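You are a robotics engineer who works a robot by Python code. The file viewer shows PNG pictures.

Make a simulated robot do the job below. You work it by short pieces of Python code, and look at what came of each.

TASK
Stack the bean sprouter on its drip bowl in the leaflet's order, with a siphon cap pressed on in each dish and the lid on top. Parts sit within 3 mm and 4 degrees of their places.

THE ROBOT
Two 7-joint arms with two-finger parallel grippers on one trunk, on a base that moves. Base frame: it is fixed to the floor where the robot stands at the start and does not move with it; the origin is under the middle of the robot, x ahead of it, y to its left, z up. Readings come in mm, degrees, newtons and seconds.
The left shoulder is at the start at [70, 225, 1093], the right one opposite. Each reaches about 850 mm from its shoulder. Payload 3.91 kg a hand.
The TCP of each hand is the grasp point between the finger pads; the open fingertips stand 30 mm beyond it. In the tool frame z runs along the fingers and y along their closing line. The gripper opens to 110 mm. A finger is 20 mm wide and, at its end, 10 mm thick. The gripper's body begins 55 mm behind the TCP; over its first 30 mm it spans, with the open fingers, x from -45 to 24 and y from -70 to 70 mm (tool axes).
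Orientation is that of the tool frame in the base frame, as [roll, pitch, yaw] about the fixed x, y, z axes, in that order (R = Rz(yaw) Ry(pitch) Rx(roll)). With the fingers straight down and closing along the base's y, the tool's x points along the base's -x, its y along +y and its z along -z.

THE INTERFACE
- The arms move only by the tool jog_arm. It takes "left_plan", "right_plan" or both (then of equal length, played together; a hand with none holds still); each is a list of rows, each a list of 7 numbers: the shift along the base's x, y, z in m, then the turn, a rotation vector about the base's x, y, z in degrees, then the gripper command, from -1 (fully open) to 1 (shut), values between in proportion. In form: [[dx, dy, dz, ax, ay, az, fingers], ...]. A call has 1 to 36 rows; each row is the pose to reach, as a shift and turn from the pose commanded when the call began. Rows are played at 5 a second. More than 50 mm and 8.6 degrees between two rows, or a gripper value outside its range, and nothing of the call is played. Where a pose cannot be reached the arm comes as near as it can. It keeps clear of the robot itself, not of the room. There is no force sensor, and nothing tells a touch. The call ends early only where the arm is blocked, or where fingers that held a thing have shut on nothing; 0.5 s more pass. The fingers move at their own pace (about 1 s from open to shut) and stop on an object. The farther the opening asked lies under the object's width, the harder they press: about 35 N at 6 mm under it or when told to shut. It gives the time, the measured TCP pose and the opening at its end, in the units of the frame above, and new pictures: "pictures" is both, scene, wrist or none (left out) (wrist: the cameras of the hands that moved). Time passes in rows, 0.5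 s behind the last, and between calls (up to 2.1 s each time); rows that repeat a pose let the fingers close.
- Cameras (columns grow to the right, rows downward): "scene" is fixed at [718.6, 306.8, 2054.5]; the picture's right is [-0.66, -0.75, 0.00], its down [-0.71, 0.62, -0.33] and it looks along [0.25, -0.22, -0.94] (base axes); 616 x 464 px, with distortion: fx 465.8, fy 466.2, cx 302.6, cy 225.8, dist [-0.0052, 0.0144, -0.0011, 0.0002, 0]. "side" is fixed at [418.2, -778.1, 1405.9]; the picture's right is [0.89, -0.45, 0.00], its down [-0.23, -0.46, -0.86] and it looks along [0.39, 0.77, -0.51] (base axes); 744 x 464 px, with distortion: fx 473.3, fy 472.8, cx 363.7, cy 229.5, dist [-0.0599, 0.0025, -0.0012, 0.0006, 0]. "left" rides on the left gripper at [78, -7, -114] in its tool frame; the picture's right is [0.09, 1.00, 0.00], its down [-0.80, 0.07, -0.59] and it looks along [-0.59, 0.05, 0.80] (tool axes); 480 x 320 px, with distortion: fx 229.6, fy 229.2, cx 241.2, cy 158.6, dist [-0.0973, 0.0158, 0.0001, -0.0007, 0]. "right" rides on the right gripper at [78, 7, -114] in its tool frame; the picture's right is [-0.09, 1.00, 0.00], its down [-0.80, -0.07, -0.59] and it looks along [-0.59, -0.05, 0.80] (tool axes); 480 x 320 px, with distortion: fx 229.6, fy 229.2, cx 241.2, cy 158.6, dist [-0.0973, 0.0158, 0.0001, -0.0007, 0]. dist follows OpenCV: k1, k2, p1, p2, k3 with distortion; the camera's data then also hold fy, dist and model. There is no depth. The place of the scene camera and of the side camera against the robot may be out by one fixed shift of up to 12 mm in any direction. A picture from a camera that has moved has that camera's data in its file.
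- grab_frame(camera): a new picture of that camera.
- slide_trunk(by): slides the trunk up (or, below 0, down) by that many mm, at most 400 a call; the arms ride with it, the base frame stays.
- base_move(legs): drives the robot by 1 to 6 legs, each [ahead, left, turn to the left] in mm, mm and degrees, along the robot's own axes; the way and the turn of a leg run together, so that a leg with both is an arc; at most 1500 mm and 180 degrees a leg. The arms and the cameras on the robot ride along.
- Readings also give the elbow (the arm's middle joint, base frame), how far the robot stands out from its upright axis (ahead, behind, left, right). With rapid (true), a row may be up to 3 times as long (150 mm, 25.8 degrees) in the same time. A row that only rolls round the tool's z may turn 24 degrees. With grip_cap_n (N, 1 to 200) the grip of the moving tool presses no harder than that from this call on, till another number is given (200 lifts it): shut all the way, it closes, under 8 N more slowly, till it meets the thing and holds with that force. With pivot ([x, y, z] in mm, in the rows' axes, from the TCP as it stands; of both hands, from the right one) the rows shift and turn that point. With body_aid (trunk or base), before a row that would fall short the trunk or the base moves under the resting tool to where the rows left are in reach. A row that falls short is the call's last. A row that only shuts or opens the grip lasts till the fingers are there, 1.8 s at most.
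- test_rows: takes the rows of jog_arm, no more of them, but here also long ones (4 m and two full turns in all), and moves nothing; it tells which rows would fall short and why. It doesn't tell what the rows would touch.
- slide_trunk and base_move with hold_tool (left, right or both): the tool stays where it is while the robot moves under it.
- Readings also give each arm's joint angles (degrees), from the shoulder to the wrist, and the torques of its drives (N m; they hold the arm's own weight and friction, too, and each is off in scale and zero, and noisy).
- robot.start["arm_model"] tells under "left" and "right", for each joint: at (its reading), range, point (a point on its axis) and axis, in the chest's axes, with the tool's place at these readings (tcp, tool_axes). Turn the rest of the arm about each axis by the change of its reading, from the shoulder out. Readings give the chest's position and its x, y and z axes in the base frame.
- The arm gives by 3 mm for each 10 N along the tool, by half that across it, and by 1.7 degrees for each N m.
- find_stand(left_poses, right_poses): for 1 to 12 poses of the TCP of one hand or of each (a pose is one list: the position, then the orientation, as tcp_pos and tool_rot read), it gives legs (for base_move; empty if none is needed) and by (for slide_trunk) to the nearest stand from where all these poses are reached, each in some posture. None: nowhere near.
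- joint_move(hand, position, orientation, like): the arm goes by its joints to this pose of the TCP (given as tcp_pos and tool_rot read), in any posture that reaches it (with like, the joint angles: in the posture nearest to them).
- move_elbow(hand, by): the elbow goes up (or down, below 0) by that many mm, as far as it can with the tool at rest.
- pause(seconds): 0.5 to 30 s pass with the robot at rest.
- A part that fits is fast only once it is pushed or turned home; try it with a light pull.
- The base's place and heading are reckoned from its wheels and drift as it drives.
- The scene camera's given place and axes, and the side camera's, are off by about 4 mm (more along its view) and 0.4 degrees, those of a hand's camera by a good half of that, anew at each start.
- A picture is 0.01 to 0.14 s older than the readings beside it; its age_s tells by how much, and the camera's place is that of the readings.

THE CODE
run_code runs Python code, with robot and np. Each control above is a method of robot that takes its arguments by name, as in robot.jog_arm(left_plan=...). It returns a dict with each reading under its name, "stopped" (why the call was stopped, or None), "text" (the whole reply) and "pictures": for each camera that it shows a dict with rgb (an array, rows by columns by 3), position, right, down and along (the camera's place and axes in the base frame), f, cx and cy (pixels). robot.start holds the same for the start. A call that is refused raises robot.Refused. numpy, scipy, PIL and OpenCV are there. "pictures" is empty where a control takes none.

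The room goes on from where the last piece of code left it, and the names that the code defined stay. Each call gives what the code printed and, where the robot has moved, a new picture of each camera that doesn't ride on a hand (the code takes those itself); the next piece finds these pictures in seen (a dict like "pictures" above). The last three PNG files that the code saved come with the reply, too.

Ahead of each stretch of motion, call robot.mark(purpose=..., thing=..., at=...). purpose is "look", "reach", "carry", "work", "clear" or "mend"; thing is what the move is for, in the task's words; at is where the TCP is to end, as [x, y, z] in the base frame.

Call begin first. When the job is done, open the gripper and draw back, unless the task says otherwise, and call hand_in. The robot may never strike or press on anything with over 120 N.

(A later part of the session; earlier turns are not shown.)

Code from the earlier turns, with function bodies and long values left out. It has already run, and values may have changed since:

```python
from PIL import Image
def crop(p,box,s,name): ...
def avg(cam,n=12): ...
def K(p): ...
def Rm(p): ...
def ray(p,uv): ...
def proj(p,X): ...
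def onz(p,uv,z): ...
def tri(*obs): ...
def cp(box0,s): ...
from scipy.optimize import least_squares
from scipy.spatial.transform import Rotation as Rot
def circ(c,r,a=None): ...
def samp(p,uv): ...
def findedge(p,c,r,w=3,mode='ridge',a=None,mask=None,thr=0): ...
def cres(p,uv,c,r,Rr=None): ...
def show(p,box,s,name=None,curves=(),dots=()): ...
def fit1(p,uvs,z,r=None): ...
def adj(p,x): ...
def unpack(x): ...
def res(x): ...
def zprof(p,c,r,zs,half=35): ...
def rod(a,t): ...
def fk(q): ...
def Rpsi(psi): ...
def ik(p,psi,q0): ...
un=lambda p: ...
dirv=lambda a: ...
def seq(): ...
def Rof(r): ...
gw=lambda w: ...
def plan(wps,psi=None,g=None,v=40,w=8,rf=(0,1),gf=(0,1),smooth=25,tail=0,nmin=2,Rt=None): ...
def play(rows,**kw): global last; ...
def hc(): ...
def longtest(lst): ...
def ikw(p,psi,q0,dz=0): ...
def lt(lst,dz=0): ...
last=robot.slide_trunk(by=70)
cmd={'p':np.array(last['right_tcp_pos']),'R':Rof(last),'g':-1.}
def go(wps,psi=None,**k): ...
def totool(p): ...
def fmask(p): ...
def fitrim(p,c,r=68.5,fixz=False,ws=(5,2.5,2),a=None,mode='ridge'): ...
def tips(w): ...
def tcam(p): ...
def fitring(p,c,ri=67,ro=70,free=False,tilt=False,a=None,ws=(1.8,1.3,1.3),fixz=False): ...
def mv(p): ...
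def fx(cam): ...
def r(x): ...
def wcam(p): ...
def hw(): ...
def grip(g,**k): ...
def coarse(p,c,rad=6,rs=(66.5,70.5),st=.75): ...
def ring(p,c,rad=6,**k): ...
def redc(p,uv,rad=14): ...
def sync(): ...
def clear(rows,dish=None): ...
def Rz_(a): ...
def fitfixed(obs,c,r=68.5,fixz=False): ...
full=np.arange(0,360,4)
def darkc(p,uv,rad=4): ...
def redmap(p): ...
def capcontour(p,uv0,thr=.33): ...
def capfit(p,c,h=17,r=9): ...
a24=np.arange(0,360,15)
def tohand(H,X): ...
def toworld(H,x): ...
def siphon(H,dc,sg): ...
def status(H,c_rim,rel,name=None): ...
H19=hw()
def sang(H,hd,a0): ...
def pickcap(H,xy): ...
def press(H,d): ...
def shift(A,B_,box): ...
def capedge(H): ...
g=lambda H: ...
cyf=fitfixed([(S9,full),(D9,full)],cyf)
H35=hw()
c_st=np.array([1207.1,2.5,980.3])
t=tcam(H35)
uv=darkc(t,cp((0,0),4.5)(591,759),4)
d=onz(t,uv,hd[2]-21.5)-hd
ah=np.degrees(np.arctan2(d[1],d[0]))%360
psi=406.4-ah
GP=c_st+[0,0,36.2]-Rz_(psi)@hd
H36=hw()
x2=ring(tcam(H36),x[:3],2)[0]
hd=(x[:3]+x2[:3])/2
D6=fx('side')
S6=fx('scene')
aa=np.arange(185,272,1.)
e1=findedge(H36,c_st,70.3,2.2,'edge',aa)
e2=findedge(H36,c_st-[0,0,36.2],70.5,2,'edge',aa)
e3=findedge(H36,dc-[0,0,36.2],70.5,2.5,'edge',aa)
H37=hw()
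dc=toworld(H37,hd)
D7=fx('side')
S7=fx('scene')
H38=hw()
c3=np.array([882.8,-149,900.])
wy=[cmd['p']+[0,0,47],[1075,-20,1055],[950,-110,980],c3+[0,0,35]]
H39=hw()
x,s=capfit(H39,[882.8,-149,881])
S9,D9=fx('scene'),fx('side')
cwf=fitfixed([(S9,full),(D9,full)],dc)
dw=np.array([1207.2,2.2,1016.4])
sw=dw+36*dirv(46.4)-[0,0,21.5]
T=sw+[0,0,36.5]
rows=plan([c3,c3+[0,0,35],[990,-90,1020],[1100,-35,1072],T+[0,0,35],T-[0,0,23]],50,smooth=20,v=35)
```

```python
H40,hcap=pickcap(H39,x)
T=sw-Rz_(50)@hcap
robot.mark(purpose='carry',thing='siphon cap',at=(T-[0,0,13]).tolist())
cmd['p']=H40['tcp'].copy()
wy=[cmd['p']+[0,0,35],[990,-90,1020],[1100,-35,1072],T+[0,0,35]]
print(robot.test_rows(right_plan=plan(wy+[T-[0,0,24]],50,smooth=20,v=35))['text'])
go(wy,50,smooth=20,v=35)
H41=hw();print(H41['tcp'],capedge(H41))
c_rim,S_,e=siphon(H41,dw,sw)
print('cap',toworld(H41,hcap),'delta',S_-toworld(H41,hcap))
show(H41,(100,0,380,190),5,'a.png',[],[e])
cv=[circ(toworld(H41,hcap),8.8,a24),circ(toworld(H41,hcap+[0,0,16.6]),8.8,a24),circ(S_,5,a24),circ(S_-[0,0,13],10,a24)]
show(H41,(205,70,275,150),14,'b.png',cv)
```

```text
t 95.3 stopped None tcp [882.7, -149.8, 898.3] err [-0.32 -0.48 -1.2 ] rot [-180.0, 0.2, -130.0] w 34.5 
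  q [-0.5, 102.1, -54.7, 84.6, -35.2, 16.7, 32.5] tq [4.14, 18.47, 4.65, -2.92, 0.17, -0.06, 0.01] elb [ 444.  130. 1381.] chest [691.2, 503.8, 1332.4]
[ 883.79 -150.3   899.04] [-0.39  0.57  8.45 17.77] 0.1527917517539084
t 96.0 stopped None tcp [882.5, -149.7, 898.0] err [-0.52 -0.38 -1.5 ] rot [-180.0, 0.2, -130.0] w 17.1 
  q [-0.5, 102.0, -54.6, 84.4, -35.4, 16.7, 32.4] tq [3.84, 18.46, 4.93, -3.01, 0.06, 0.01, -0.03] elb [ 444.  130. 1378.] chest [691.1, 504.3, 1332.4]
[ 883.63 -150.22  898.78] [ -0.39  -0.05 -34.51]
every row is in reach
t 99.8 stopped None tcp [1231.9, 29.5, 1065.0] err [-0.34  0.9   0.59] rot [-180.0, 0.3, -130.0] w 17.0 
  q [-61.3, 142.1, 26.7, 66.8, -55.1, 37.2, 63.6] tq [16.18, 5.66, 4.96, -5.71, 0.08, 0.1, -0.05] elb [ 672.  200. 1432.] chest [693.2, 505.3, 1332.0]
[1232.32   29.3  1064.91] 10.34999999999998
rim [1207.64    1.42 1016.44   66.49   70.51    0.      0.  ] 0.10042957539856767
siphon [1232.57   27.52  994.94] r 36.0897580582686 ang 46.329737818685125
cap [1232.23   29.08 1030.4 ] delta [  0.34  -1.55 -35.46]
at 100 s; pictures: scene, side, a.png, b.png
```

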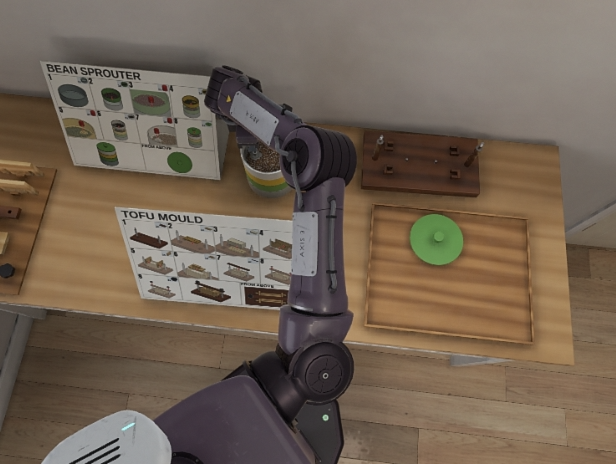

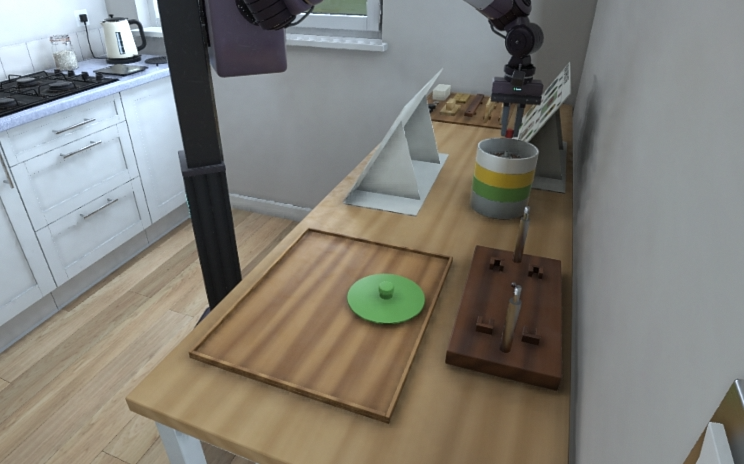

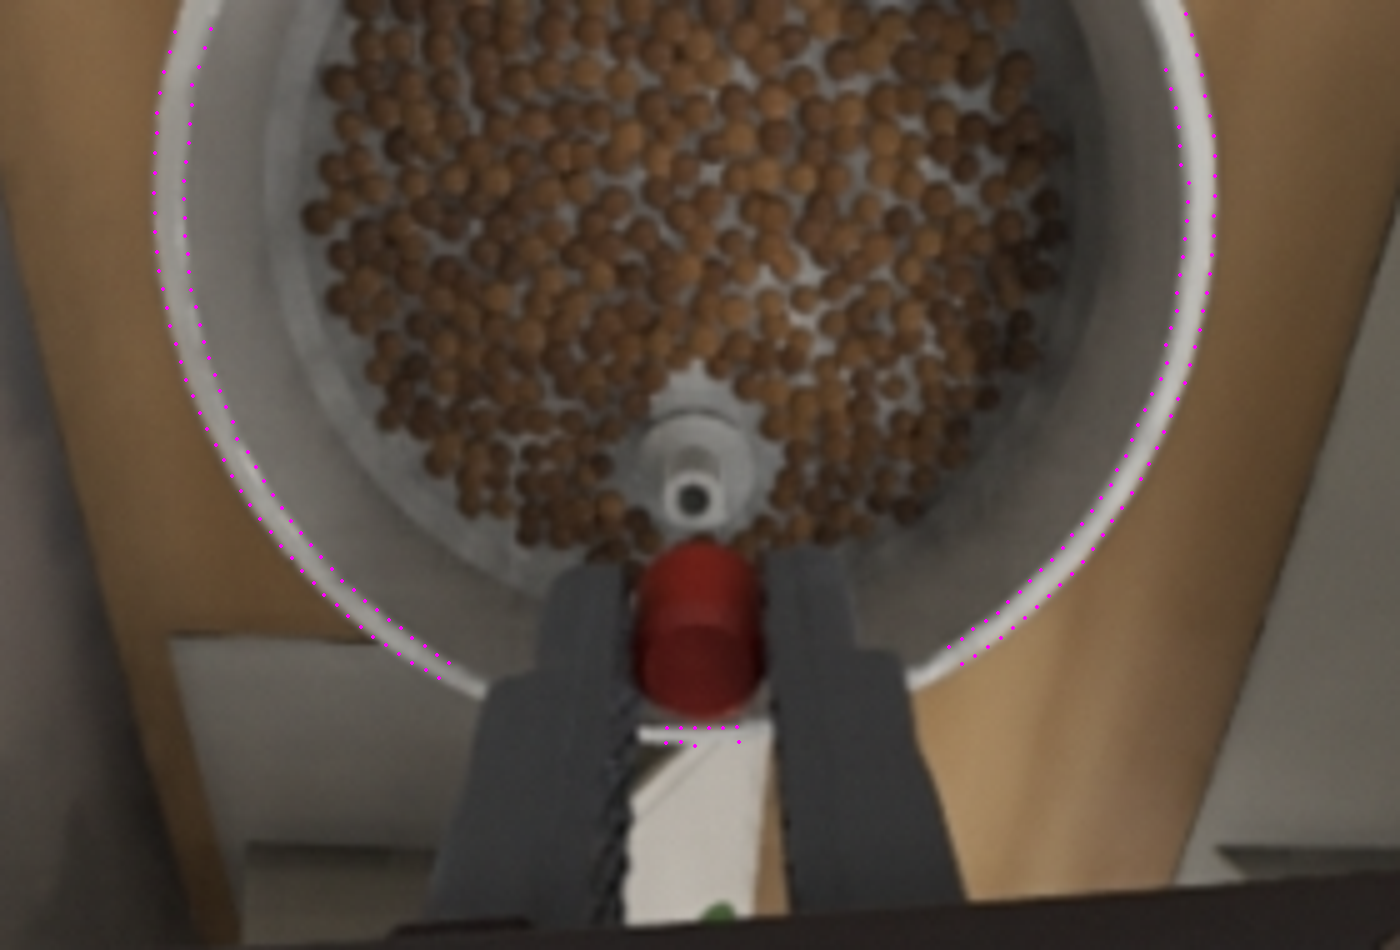

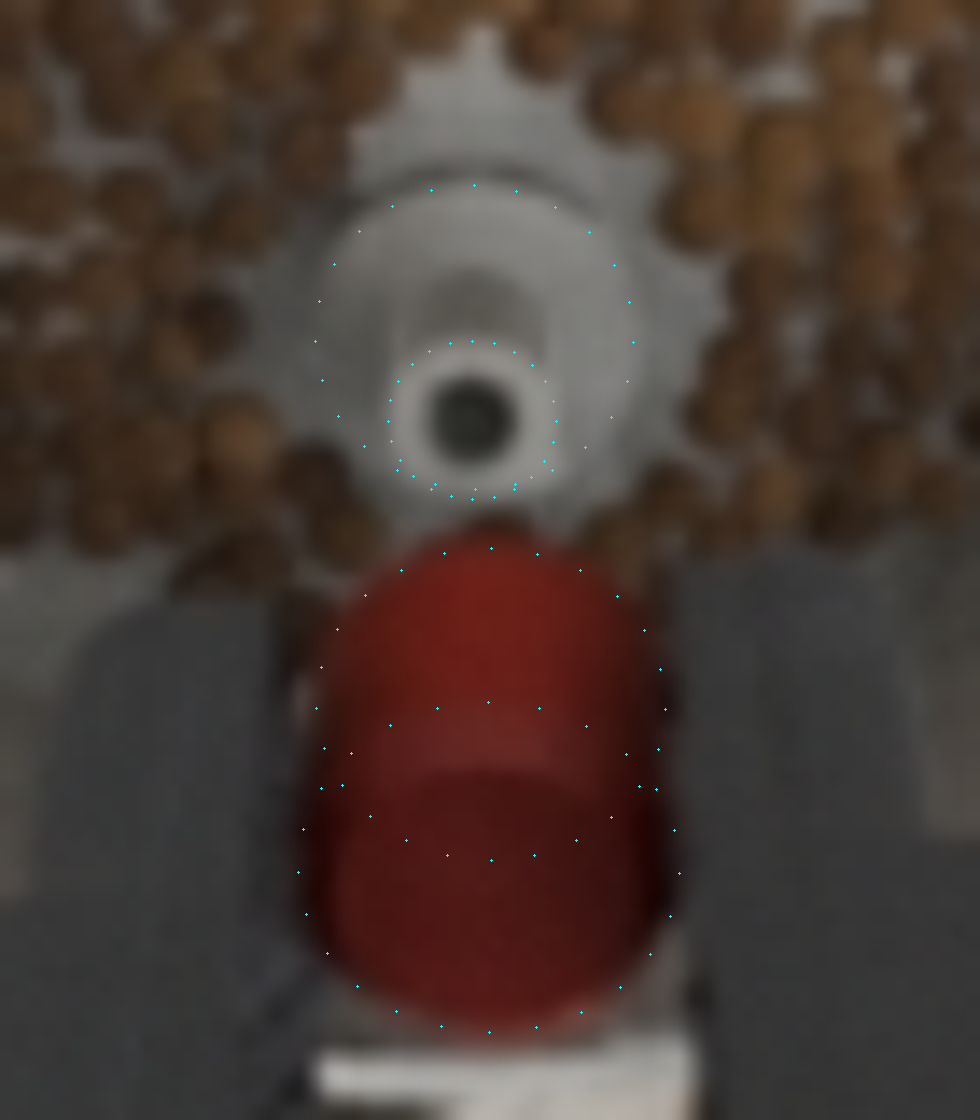

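```python
rel=S_-c_rim
d=S_-toworld(H41,hcap)
cmd['p']=H41['tcp'].copy()
go([cmd['p']+d+[0,0,2.7]],v=15)
H42=hw();d,im=status(H42,c_rim,rel,'a.png')
if np.hypot(*d[:2])<1.5:
    cmd['p']=H42['tcp'].copy()
    robot.mark(purpose='work',thing='siphon cap',at=(cmd['p']+d+[0,0,-13]).tolist())
    k=.0007
    play([[k*d[0],k*d[1],z/1000,0,0,0,1] for z in (-.8,d[2]-1,d[2]-5)])
    H43=hw();d,im=status(H43,c_rim,rel,'a.png')
    if d[2]>3:
        H44=press(H43,d*[0,0,1]-[0,0,1.5]);d,im=status(H44,c_rim,rel,'a.png');print(capedge(H44))
```

```text
t 100.9 stopped None tcp [1232.5, 28.2, 1032.6] err [-0.16  0.46  0.45] rot [-180.0, 0.2, -130.0] w 17.0 
  q [-65.7, 141.9, 27.4, 65.4, -51.9, 35.6, 64.8] tq [16.36, 4.35, 5.23, -5.12, 0.18, -0.06, 0.0] elb [ 679.  206. 1414.] chest [693.5, 505.4, 1332.0]
tcp [1233.19   27.67 1033.03] rim [1208.26    1.82 1017.22] 0.1 siphon-cap [ 0.11  0.5  -2.8 ]
t 101.9 stopped None tcp [1232.2, 28.6, 1023.1] err [-1.07  0.58 -2.13] rot [-180.0, 0.2, -130.0] w 17.0 
  q [-65.7, 143.3, 23.9, 66.1, -47.4, 36.7, 67.9] tq [16.42, 4.39, 4.91, -5.28, 0.14, -0.04, 0.03] elb [ 683.  207. 1418.] chest [694.5, 504.6, 1332.7]
tcp [1233.57   29.3  1023.71] rim [1208.52    2.54 1016.15] 0.1 siphon-cap [-0.01 -0.42  5.45]
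t 103.3 stopped None tcp [1232.1, 28.1, 1016.6] err [-1.47 -1.2   9.95] rot [-179.7, 0.4, -130.2] w 17.0 
  q [-65.1, 146.3, 17.0, 66.7, -38.8, 39.4, 74.2] tq [8.32, 4.4, 3.02, -2.56, 0.69, -0.16, -0.01] elb [ 699.  201. 1423.] chest [690.0, 507.0, 1333.8]
tcp [1232.71   28.25 1016.53] rim [1207.85    1.91 1016.22] 0.1 siphon-cap [ 0.02  0.06 12.7 ]
9.799999999999983
at 103 s; pictures: scene, side, a.png
```

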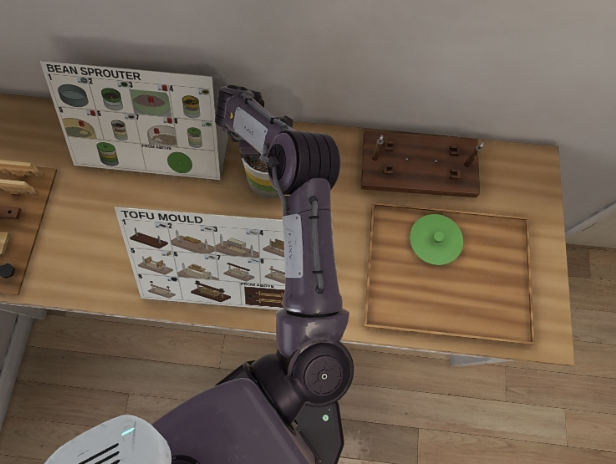

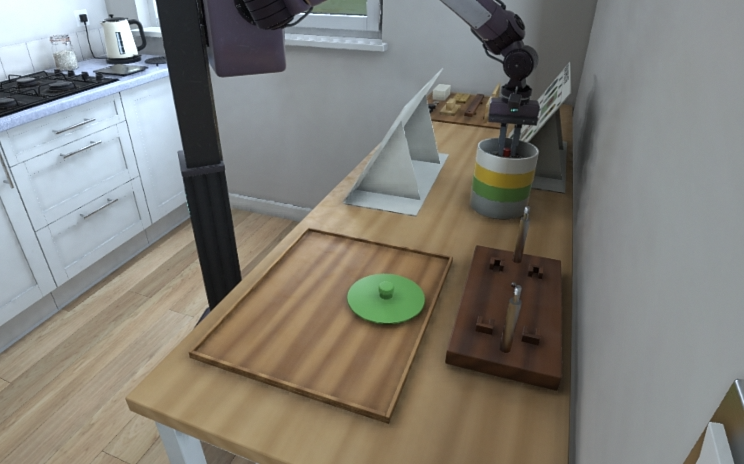

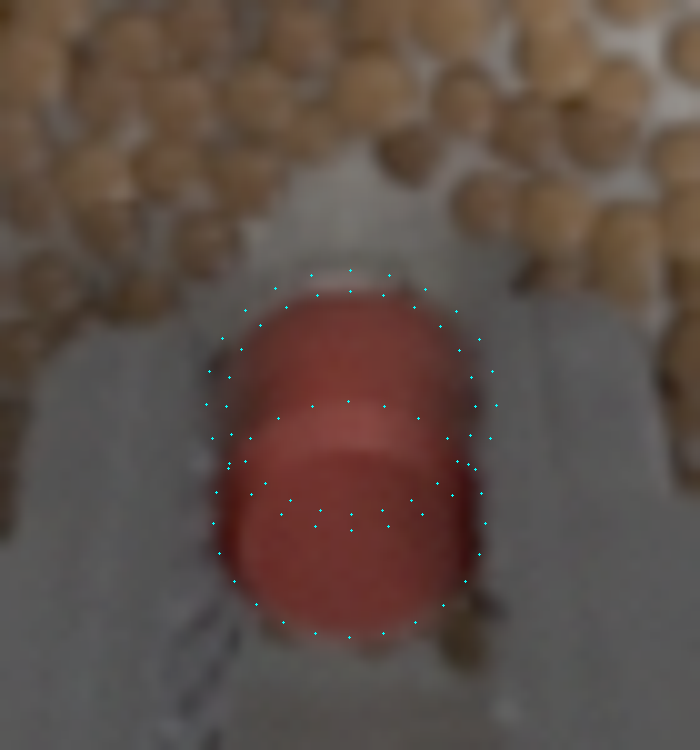

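```python
go([cmd['p']+[-.5,0,12.5]],v=5)
H45=hw();d,im=status(H45,c_rim+[0,0,2],rel,'a.png')
print('cap',shift(H44,H45,(230,138,250,147)),'seeds',shift(H44,H45,(250,70,300,100)))
D7=fx('side');print('side shift px',shift(D9,D7,(485,153,530,180)))
Image.fromarray(np.hstack([show(D9,(468,135,543,210),9),show(D7,(468,135,543,210),9)])).save('b.png')
```

```text
t 104.7 stopped None tcp [1231.5, 27.5, 1020.2] err [-1.57 -1.8   1.05] rot [-180.0, 0.3, -130.0] w 17.0 
  q [-63.7, 146.0, 16.8, 68.0, -39.5, 39.3, 73.8] tq [17.28, 4.65, 4.3, -5.69, 0.06, -0.02, 0.04] elb [ 694.  200. 1429.] chest [695.3, 504.6, 1333.0]
tcp [1232.47   27.99 1020.6 ] rim [1207.58    1.66 1020.24] 0.1 siphon-cap [ 0.14 -0.04 12.66]
cap [-0.06 -0.04] seeds [-0.13 -0.11]
side shift px [ 0.56 -0.72]
at 105 s; pictures: scene, side, a.png, b.png
```

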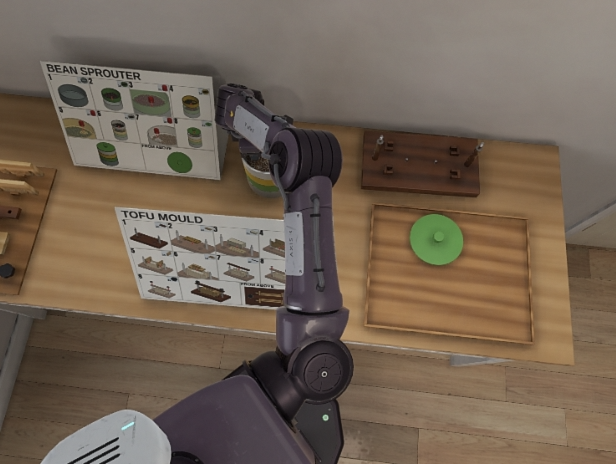

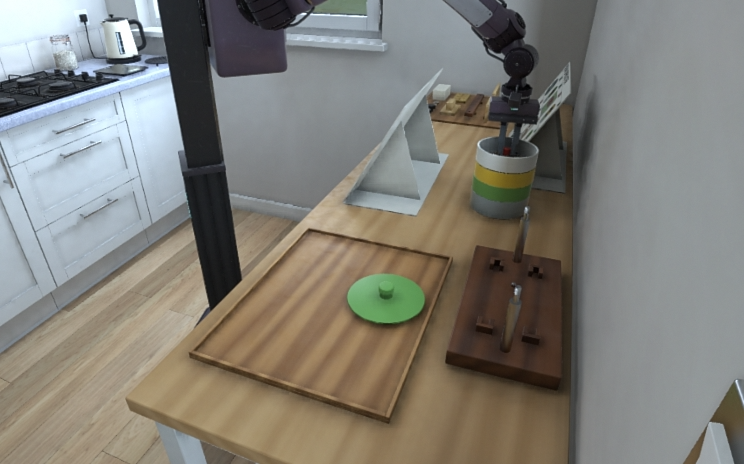

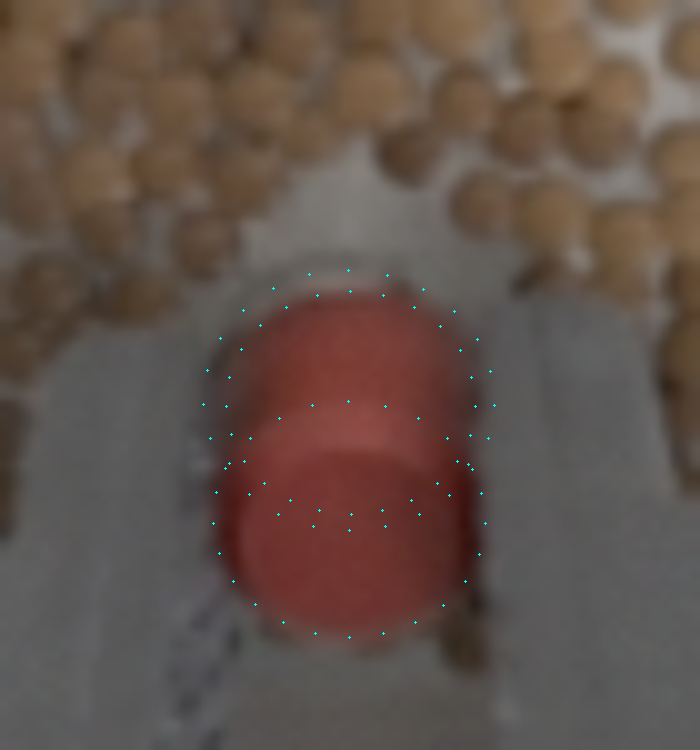

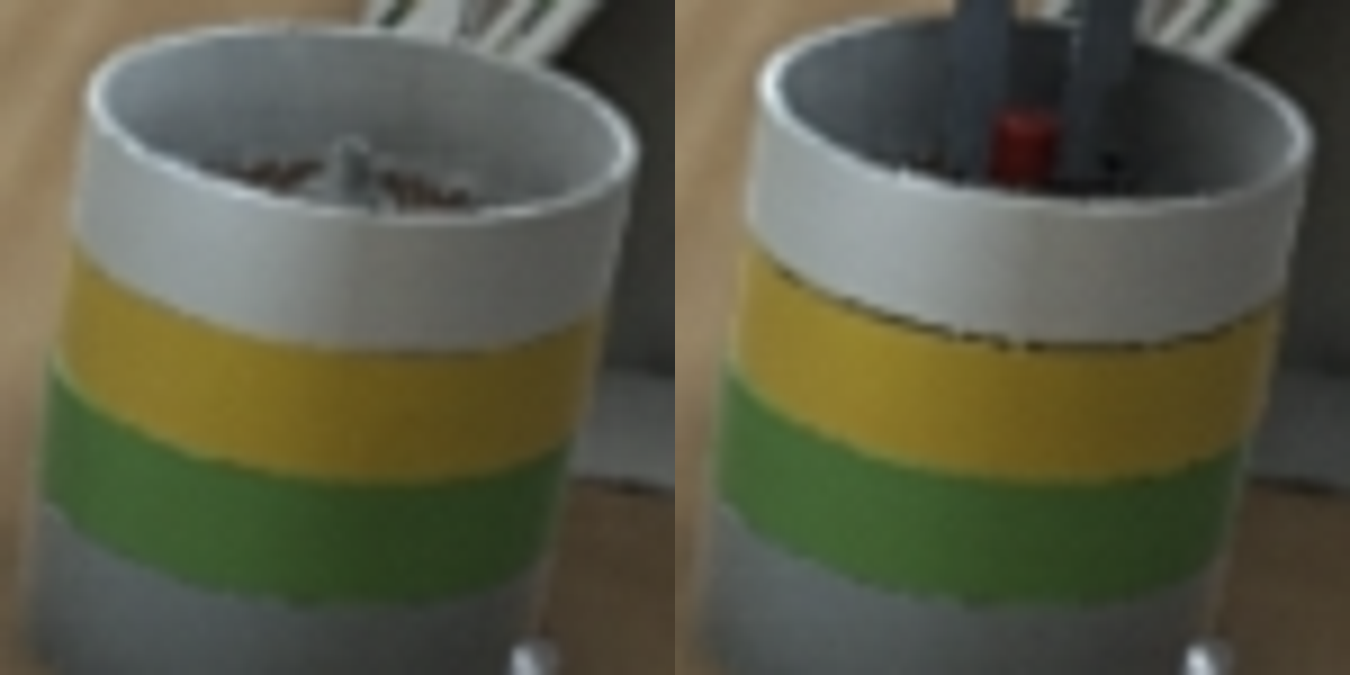

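```python
cmd['p']=H45['tcp'].copy()
go([cmd['p']+[-.3,.6,-6]],v=4)
H46=hw();d,im=status(H46,c_rim,rel)
assert H46['tcp'][2]<1018
robot.mark(purpose='clear',thing='siphon cap',at=(cmd['p']+[0,0,50]).tolist())
grip(gw(30))
H47=hw();assert last['right_gripper_width']>25
cmd['p']=H47['tcp'].copy()
e=findedge(H19,[770.5,-197,874],70.4,3,'edge',mask=fmask(H19));print(fit1(H19,e,874))
kn=np.array([770.3,-197.7,910])
robot.mark(purpose='reach',thing='lid',at=kn.tolist())
wy=[cmd['p']+[0,0,52],[1105,-35,1065],[930,-120,990],kn+[0,0,42]]
print(clear(plan(wy,50,smooth=16,v=38)).min(0))
go(wy,50,g=gw(44),gf=(.2,1),smooth=16,v=38)
H48=hw();print(H48['tcp'])
def fitedge(p,c,r,a=None,ws=(3,2,1.5),fixz=False):
    c=np.array(c,float)
    for w in ws:
        e=findedge(p,c,r,w,'edge',np.arange(0,360,2) if a is None else a,fmask(p),3)
        f=least_squares(lambda x:np.r_[cres(p,e,x,r),(x[2]-c[2])*(100 if fixz else 0)],c,loss='cauchy',f_scale=.5);c=f.x
    return c,e,np.median(abs(f.fun))
cl,e,s=fitedge(H48,coarse(H48,np.array([*kn[:2],874]),4,(70.4,)),70.4);print(cl,s)
show(H48,(80,0,400,190),4.5,'a.png',[circ([*cl[:2],898.5],13,a24),circ([*cl[:2],876],11.5,a24)],[e])
S9,D9=fx('scene'),fx('side');cwf=fitfixed([(S9,full),(D9,full)],cwf);print('dish fixed',cwf)
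Image.fromarray(np.hstack([show(S9,(235,122,305,197),10),show(D9,(468,135,543,210),10)])).save('b.png')
```

```text
t 105.4 stopped None tcp [1230.8, 28.3, 1017.1] err [-1.37 -0.29  2.5 ] rot [-179.8, 0.3, -130.1] w 17.0 
  q [-64.3, 145.8, 17.0, 67.9, -39.1, 38.8, 74.0] tq [13.63, 4.94, 3.6, -4.62, 0.16, 0.19, -0.03] elb [ 692.  204. 1426.] chest [692.3, 505.8, 1332.6]
tcp [1231.36   29.27 1017.11] rim [1206.61    2.83 1016.86] 0.1 siphon-cap [ 0.13 -0.07 12.76]
t 106.4 stopped None tcp [1230.6, 28.7, 1013.0] err [-1.57  0.11 -1.6 ] rot [-179.9, 0.3, -130.1] w 30.2 
  q [-64.5, 145.8, 17.1, 67.9, -39.0, 38.7, 74.1] tq [16.36, 4.14, 3.8, -5.22, 0.06, -0.05, -0.03] elb [ 694.  204. 1424.] chest [693.3, 505.5, 1332.0]
(array([ 770.19, -196.76,  874.  ]), np.float64(70.28029952861493))
[355 290 952  74]
t 110.4 stopped None tcp [770.2, -197.8, 950.6] err [-0.1 -0.1 -1.4] rot [-179.9, 0.5, -130.0] w 44.0 
  q [-1.6, 115.2, -77.5, 86.0, -10.5, 29.3, 35.7] tq [0.4, 18.82, 2.15, -4.89, 0.0, -0.04, 0.0] elb [ 455.  118. 1445.] chest [691.3, 503.4, 1333.3]
[ 770.76 -197.62  950.84]
[ 770.59 -197.44  873.18] 0.1018652642602422
dish fixed [1207.56    0.51 1016.04]
at 110 s; pictures: scene, side, a.png, b.png
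```

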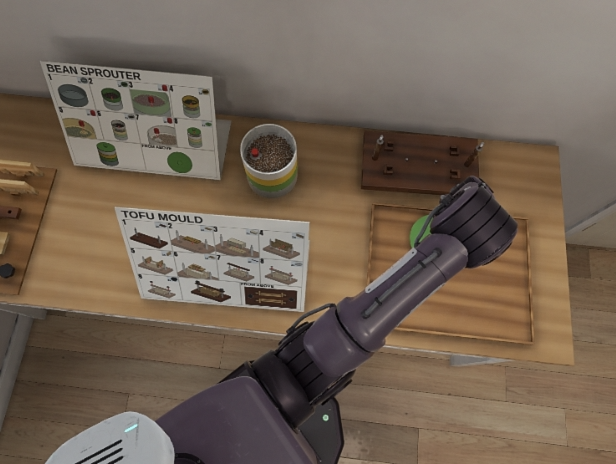

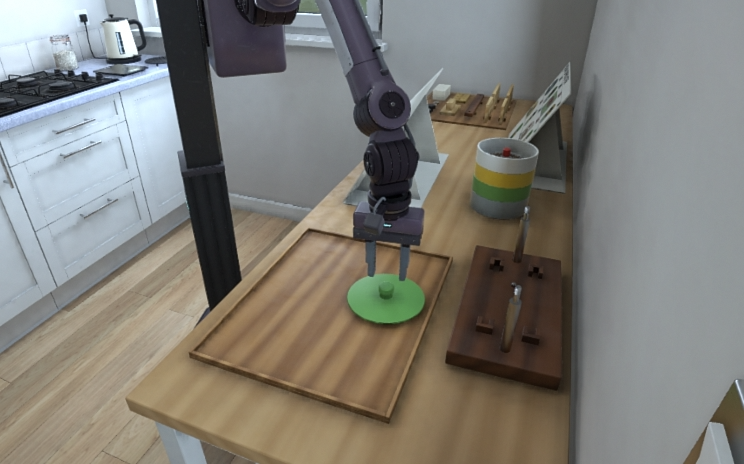

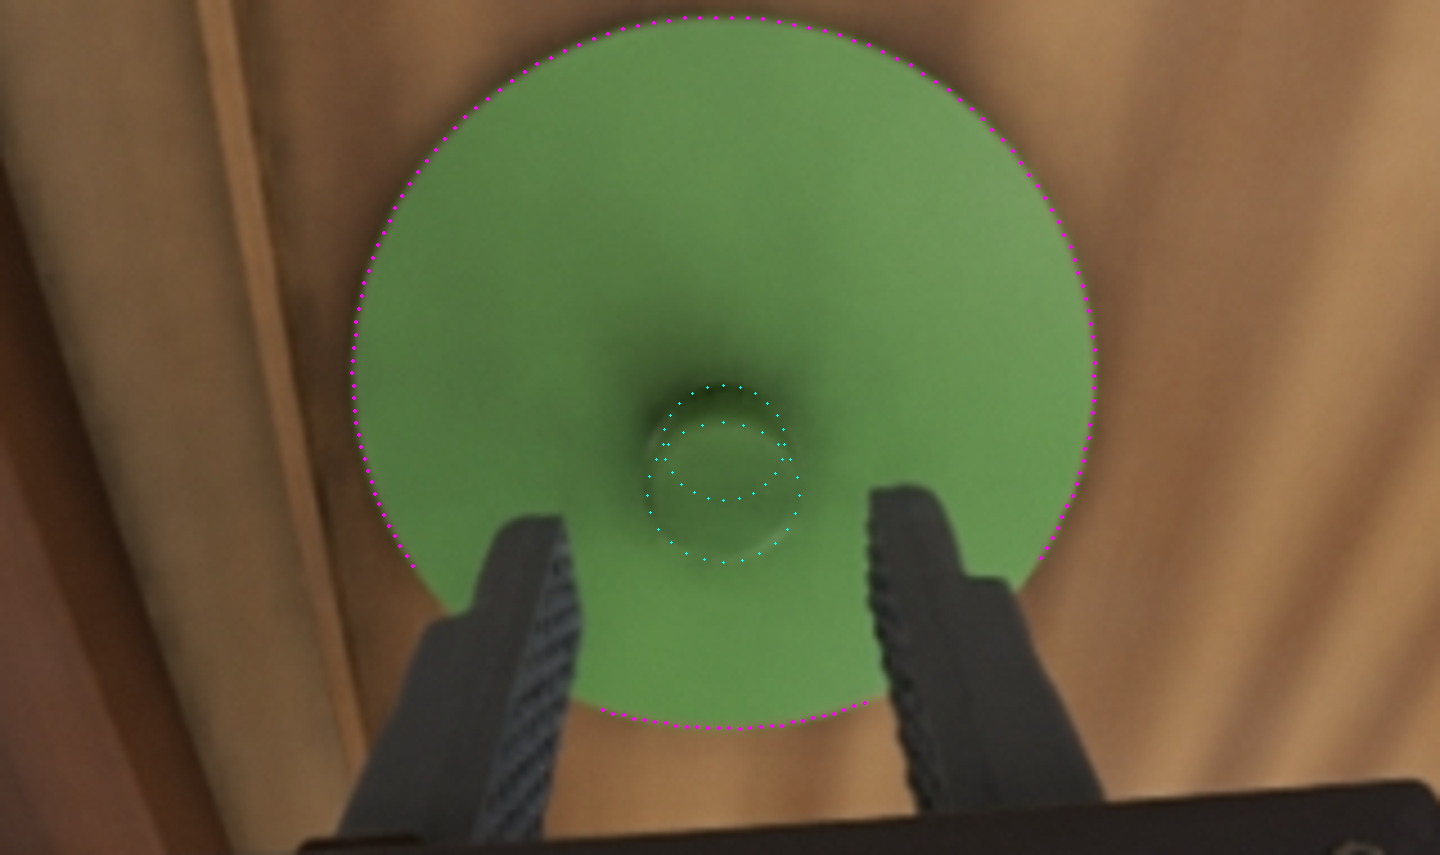

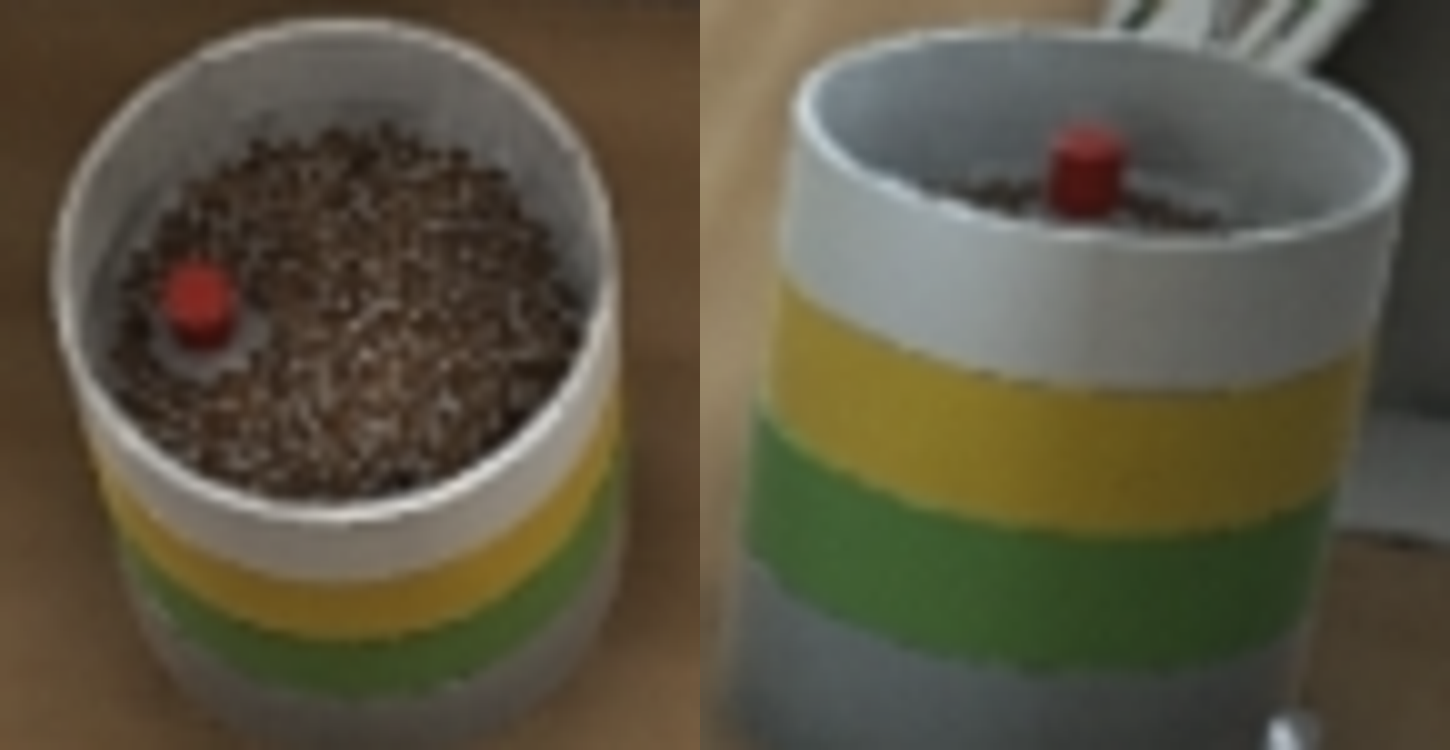

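```python
cmd['p']=H48['tcp'].copy()
go([[cl[0],cl[1],911]],v=20)
grip(1)
H49=hw();print(H49['tcp'])
def lidpose(H,z):
    t=tcam(H);c,e,s=fitedge(t,coarse(t,np.array([0,0,z]),4,(70.4,)),70.4)
    f=least_squares(lambda x:cres(t,e,x[:3],70.4,Rot.from_rotvec(np.radians([x[3],x[4],0])).as_matrix()),[*c,0,0],loss='cauchy',f_scale=.4);print('lid in hand',c,s,f.x);return c,e
hl,e=lidpose(H49,873.2-H49['tcp'][2])
show(tcam(H49),(80,0,400,190),4.5,'a.png',[],[e])
c_st=np.array([1207.4,1.9,1016.3])
GP=c_st+[0,0,2]-Rz_(50)@hl
cmd['p']=H49['tcp'].copy()
wy=[cmd['p']+[0,0,40],[930,-85,1030],[1040,-42,1076],GP+[0,0,21]]
rows=plan(wy,50,smooth=22,v=35);print(len(rows),robot.test_rows(right_plan=rows)['text']);print(clear(rows,hl))
```

```text
t 111.4 stopped None tcp [769.3, -197.4, 912.4] err [-1.29  0.04  1.4 ] rot [-179.9, 0.4, -130.0] w 44.0 
  q [-2.7, 108.6, -76.5, 81.6, -10.8, 26.9, 35.0] tq [1.37, 19.36, 1.96, -4.73, 0.11, 0.06, -0.02] elb [ 446.  123. 1410.] chest [691.2, 503.8, 1333.3]
t 112.4 stopped None tcp [769.7, -197.0, 910.7] err [-0.89  0.44 -0.3 ] rot [180.0, 0.4, -130.0] w 25.5 
  q [-2.7, 108.5, -76.3, 81.5, -11.1, 27.0, 34.9] tq [1.26, 19.5, 1.7, -4.4, 0.14, -0.06, -0.03] elb [ 444.  124. 1407.] chest [691.2, 503.5, 1333.3]
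[ 770.29 -197.28  910.67]
lid in hand [  0.25  -0.15 -37.35] 0.10262739779393802 [  0.29  -0.1  -37.3   -0.08   0.4 ]
19 every row is in reach
[[ 355  290  917  278  196  257  339]
 [ 356  290  937  277  195  256  338]
 [ 373  292  958  261  183  239  321]
 [ 404  296  971  231  163  210  291]
 [ 434  300  983  201  145  181  261]
 [ 465  304  996  171  131  152  231]
 [ 495  308 1008  140  120  123  201]
 [ 526  312 1020  110  114   96  172]
 [ 556  317 1033   82  110   71  142]
 [ 585  328 1045   60  106   53  111]
 [ 613  339 1057   48  107   41   80]
 [ 642  350 1069   54  112   37   50]
 [ 671  363 1076   67  122   44   18]
 [ 701  379 1076   82  134   59  -15]
 [ 730  394 1076   98  151   74  -48]
 [ 759  409 1076  113  171   89  -81]
 [ 789  425 1077  128  193  105 -115]
 [ 806  434 1077  137  208  114 -134]
 [ 812  437 1077  141  212  117 -141]]
at 112 s; pictures: scene, side, a.png
```

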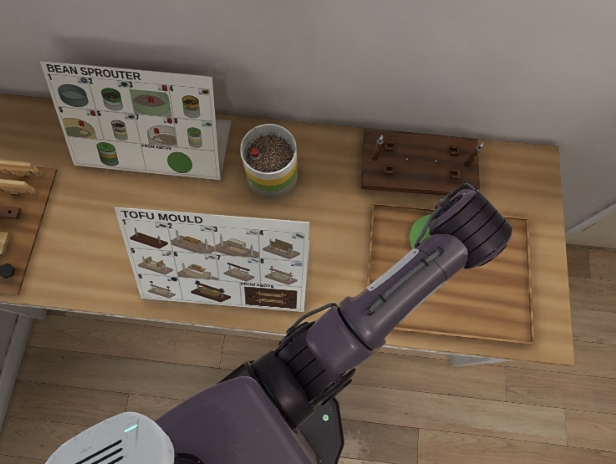

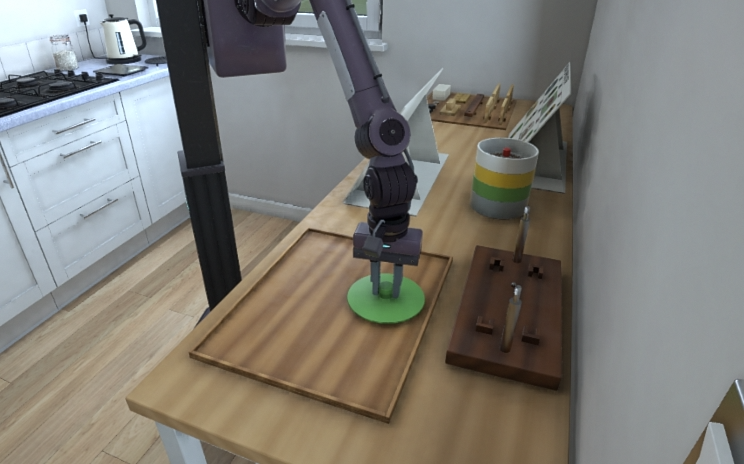

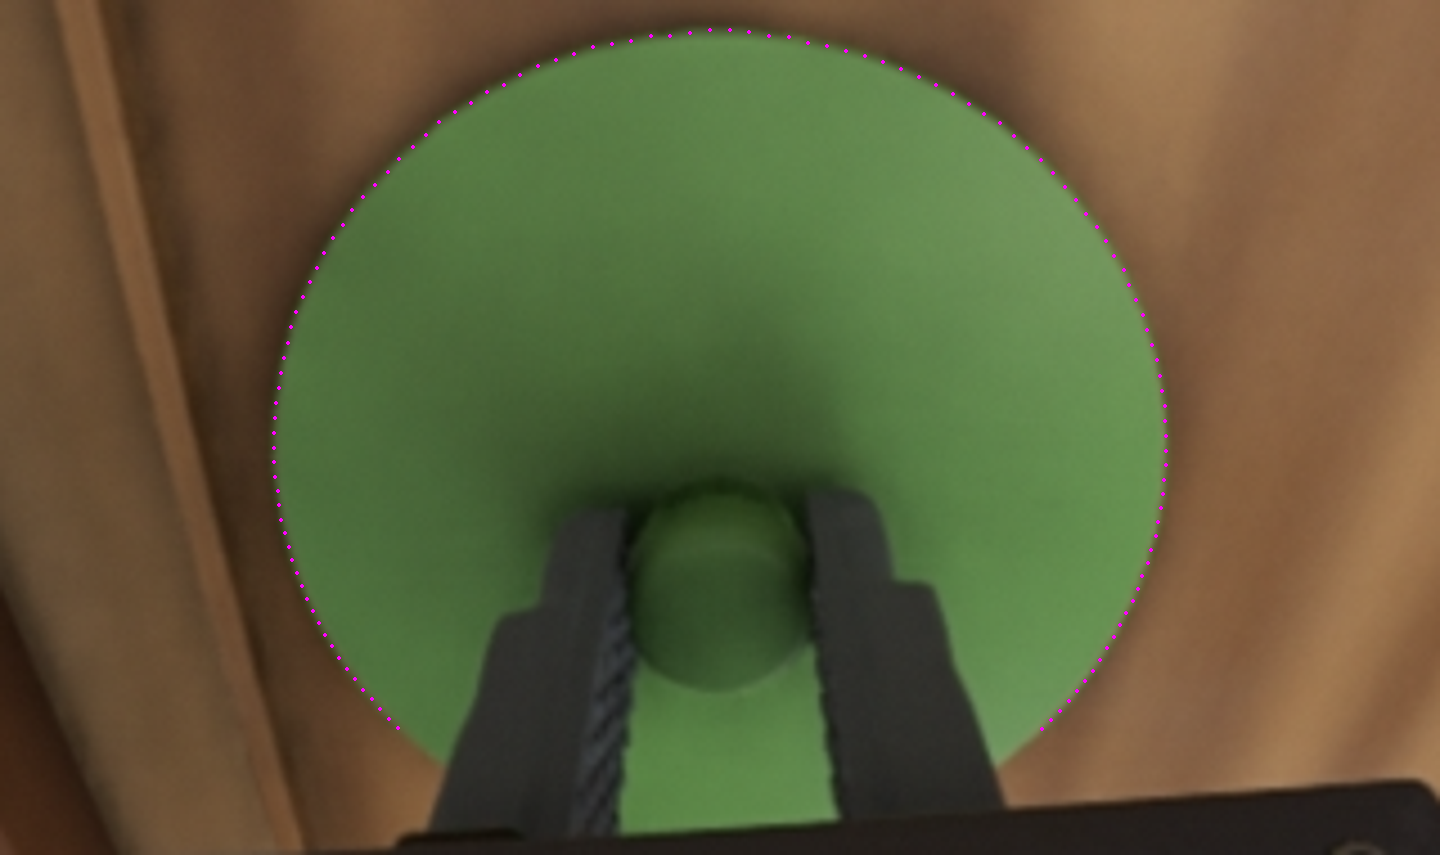

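```python
robot.mark(purpose='carry',thing='lid',at=GP.tolist())
wy=[cmd['p']+[0,0,40],[935,-95,1030],[1045,-48,1076],GP+[0,0,19]]
go(wy,50,smooth=22,v=35)
H50=hw();print(H50['tcp'],GP);hl,e=lidpose(H50,hl[2]);lcw=toworld(H50,hl);print(lcw,c_st)
D6=fx('side');S6=fx('scene')
show(H50,(120,0,360,100),6,'a.png',[circ(c_st,70.4)])
Image.fromarray(np.hstack([show(S6,(228,112,308,192),9,None,[circ(lcw+[.2,-1.4,0],70.4)]),show(D6,(468,115,548,195),9,None,[circ(lcw+[.2,-1.4,0],70.4)])])).save('b.png')
```

```text
t 116.6 stopped None tcp [1207.3, 1.6, 1077.5] err [ 0.18 -0.2   2.85] rot [179.9, 0.4, -130.0] w 25.5 
  q [-52.7, 142.9, 11.6, 73.0, -43.5, 42.0, 69.1] tq [15.19, 7.37, 4.5, -6.52, 0.18, 0.07, -0.07] elb [ 661.  188. 1468.] chest [693.4, 505.0, 1333.9]
[1207.81    1.29 1077.77] [1207.12    1.8  1055.65]
lid in hand [  0.02  -0.02 -37.3 ] 0.11930299090718224 [  0.01  -0.   -37.31  -0.05  -0.03]
[1208.01    1.52 1040.47] [1207.4    1.9 1016.3]
at 117 s; pictures: scene, side, a.png, b.png
```

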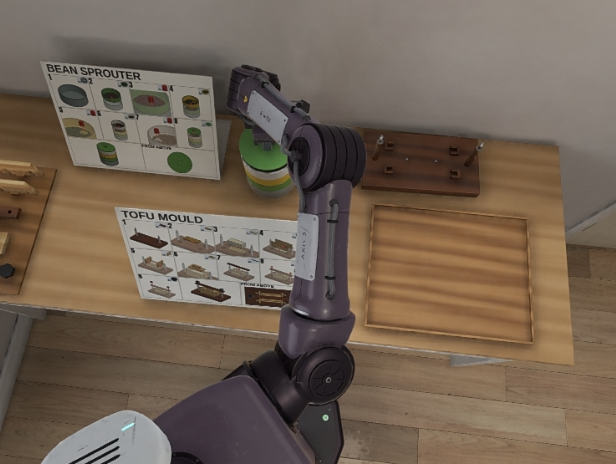

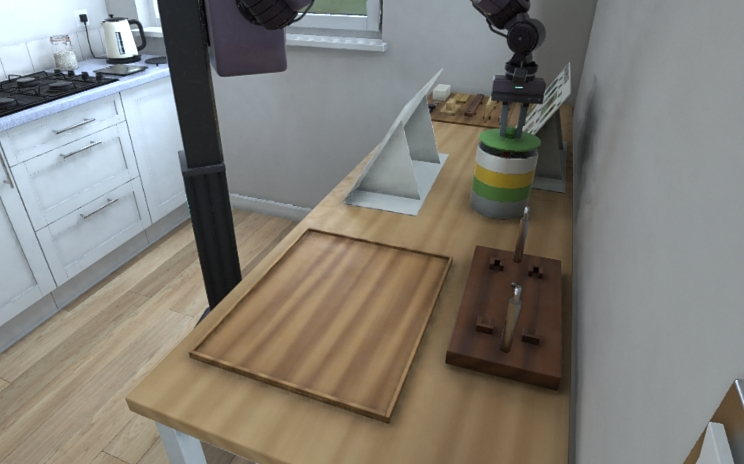

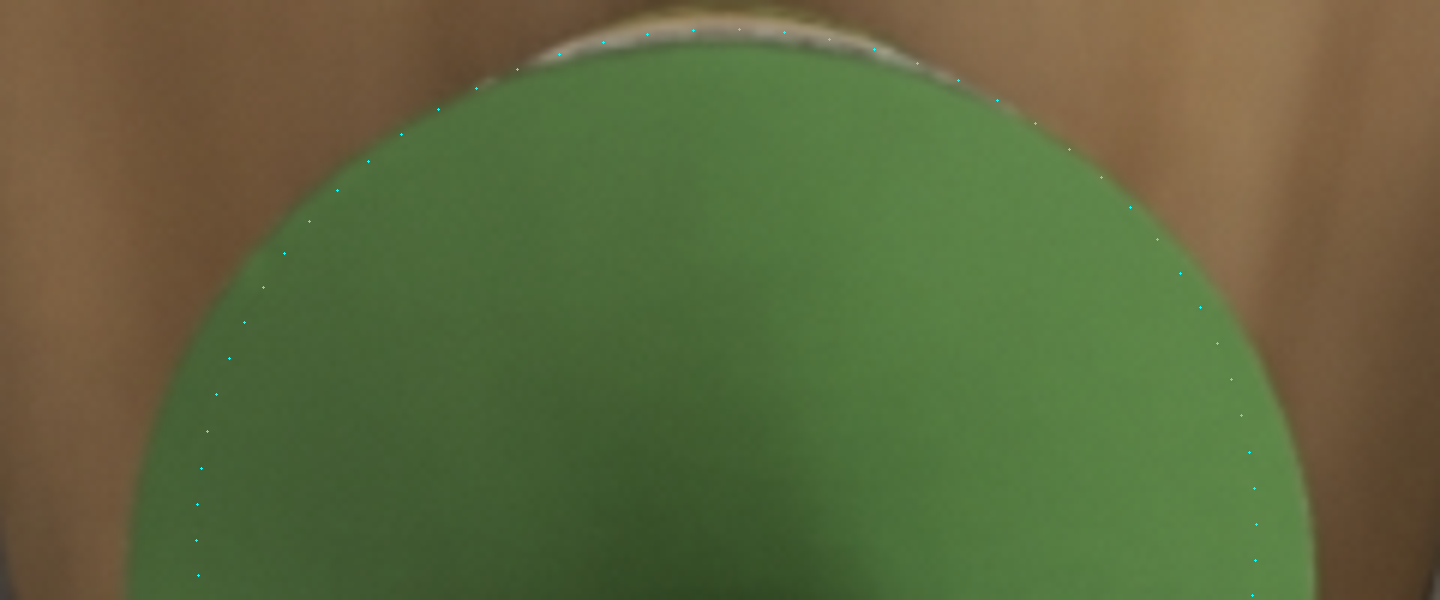

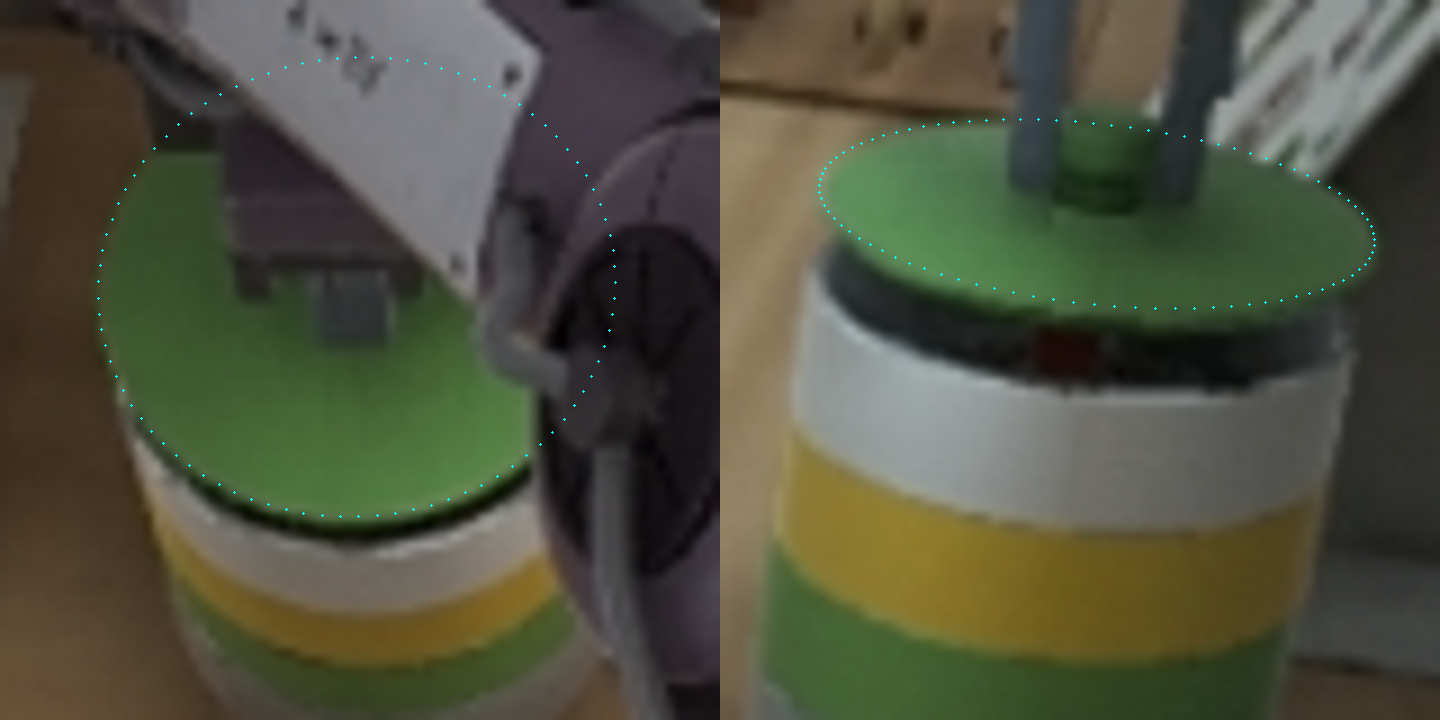

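```python
cmd['p']=H50['tcp'].copy()
go([cmd['p']+[-.6,.4,-8],cmd['p']+[-.6,.4,-23.5]],v=6,smooth=3)
H51=hw();h,e=lidpose(H51,hl[2]);l1=toworld(H51,h);print(l1)
if l1[2]<1021:
    robot.mark(purpose='work',thing='lid',at=H51['tcp'].tolist())
    go([cmd['p']+[0,0,-6]],v=4)
    H52=hw();h,e=lidpose(H52,hl[2]);print(toworld(H52,h))
D6=fx('side');S6=fx('scene')
Image.fromarray(np.hstack([show(S6,(228,117,308,197),9),show(D6,(468,125,548,205),9)])).save('b.png')
```

```text
t 118.2 stopped None tcp [1205.4, 1.5, 1056.9] err [-1.81 -0.19  2.63] rot [180.0, 0.4, -130.0] w 25.5 
  q [-55.7, 142.5, 12.6, 72.2, -41.9, 40.4, 69.8] tq [11.59, 6.37, 4.18, -2.83, 0.21, 0.25, 0.04] elb [ 665.  196. 1451.] chest [692.5, 505.4, 1333.8]
lid in hand [ -0.02  -0.03 -37.27] 0.16776759769195476 [  0.01  -0.01 -37.25  -0.03   0.19]
[1207.63    2.15 1019.88]
t 118.8 stopped None tcp [1205.4, 1.5, 1056.9] err [-1.81 -0.19  8.63] rot [-179.9, 0.4, -130.0] w 25.5 
  q [-56.4, 142.7, 12.7, 71.5, -41.7, 40.7, 69.7] tq [6.08, 5.32, 3.38, -1.06, 0.98, 0.05, 0.1] elb [ 667.  196. 1450.] chest [689.2, 505.9, 1332.9]
lid in hand [ -0.04   0.   -37.28] 0.1525342023786698 [ -0.02   0.   -37.28  -0.01   0.04]
[1207.64    2.12 1019.82]
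at 119 s; pictures: scene, side, b.png
```

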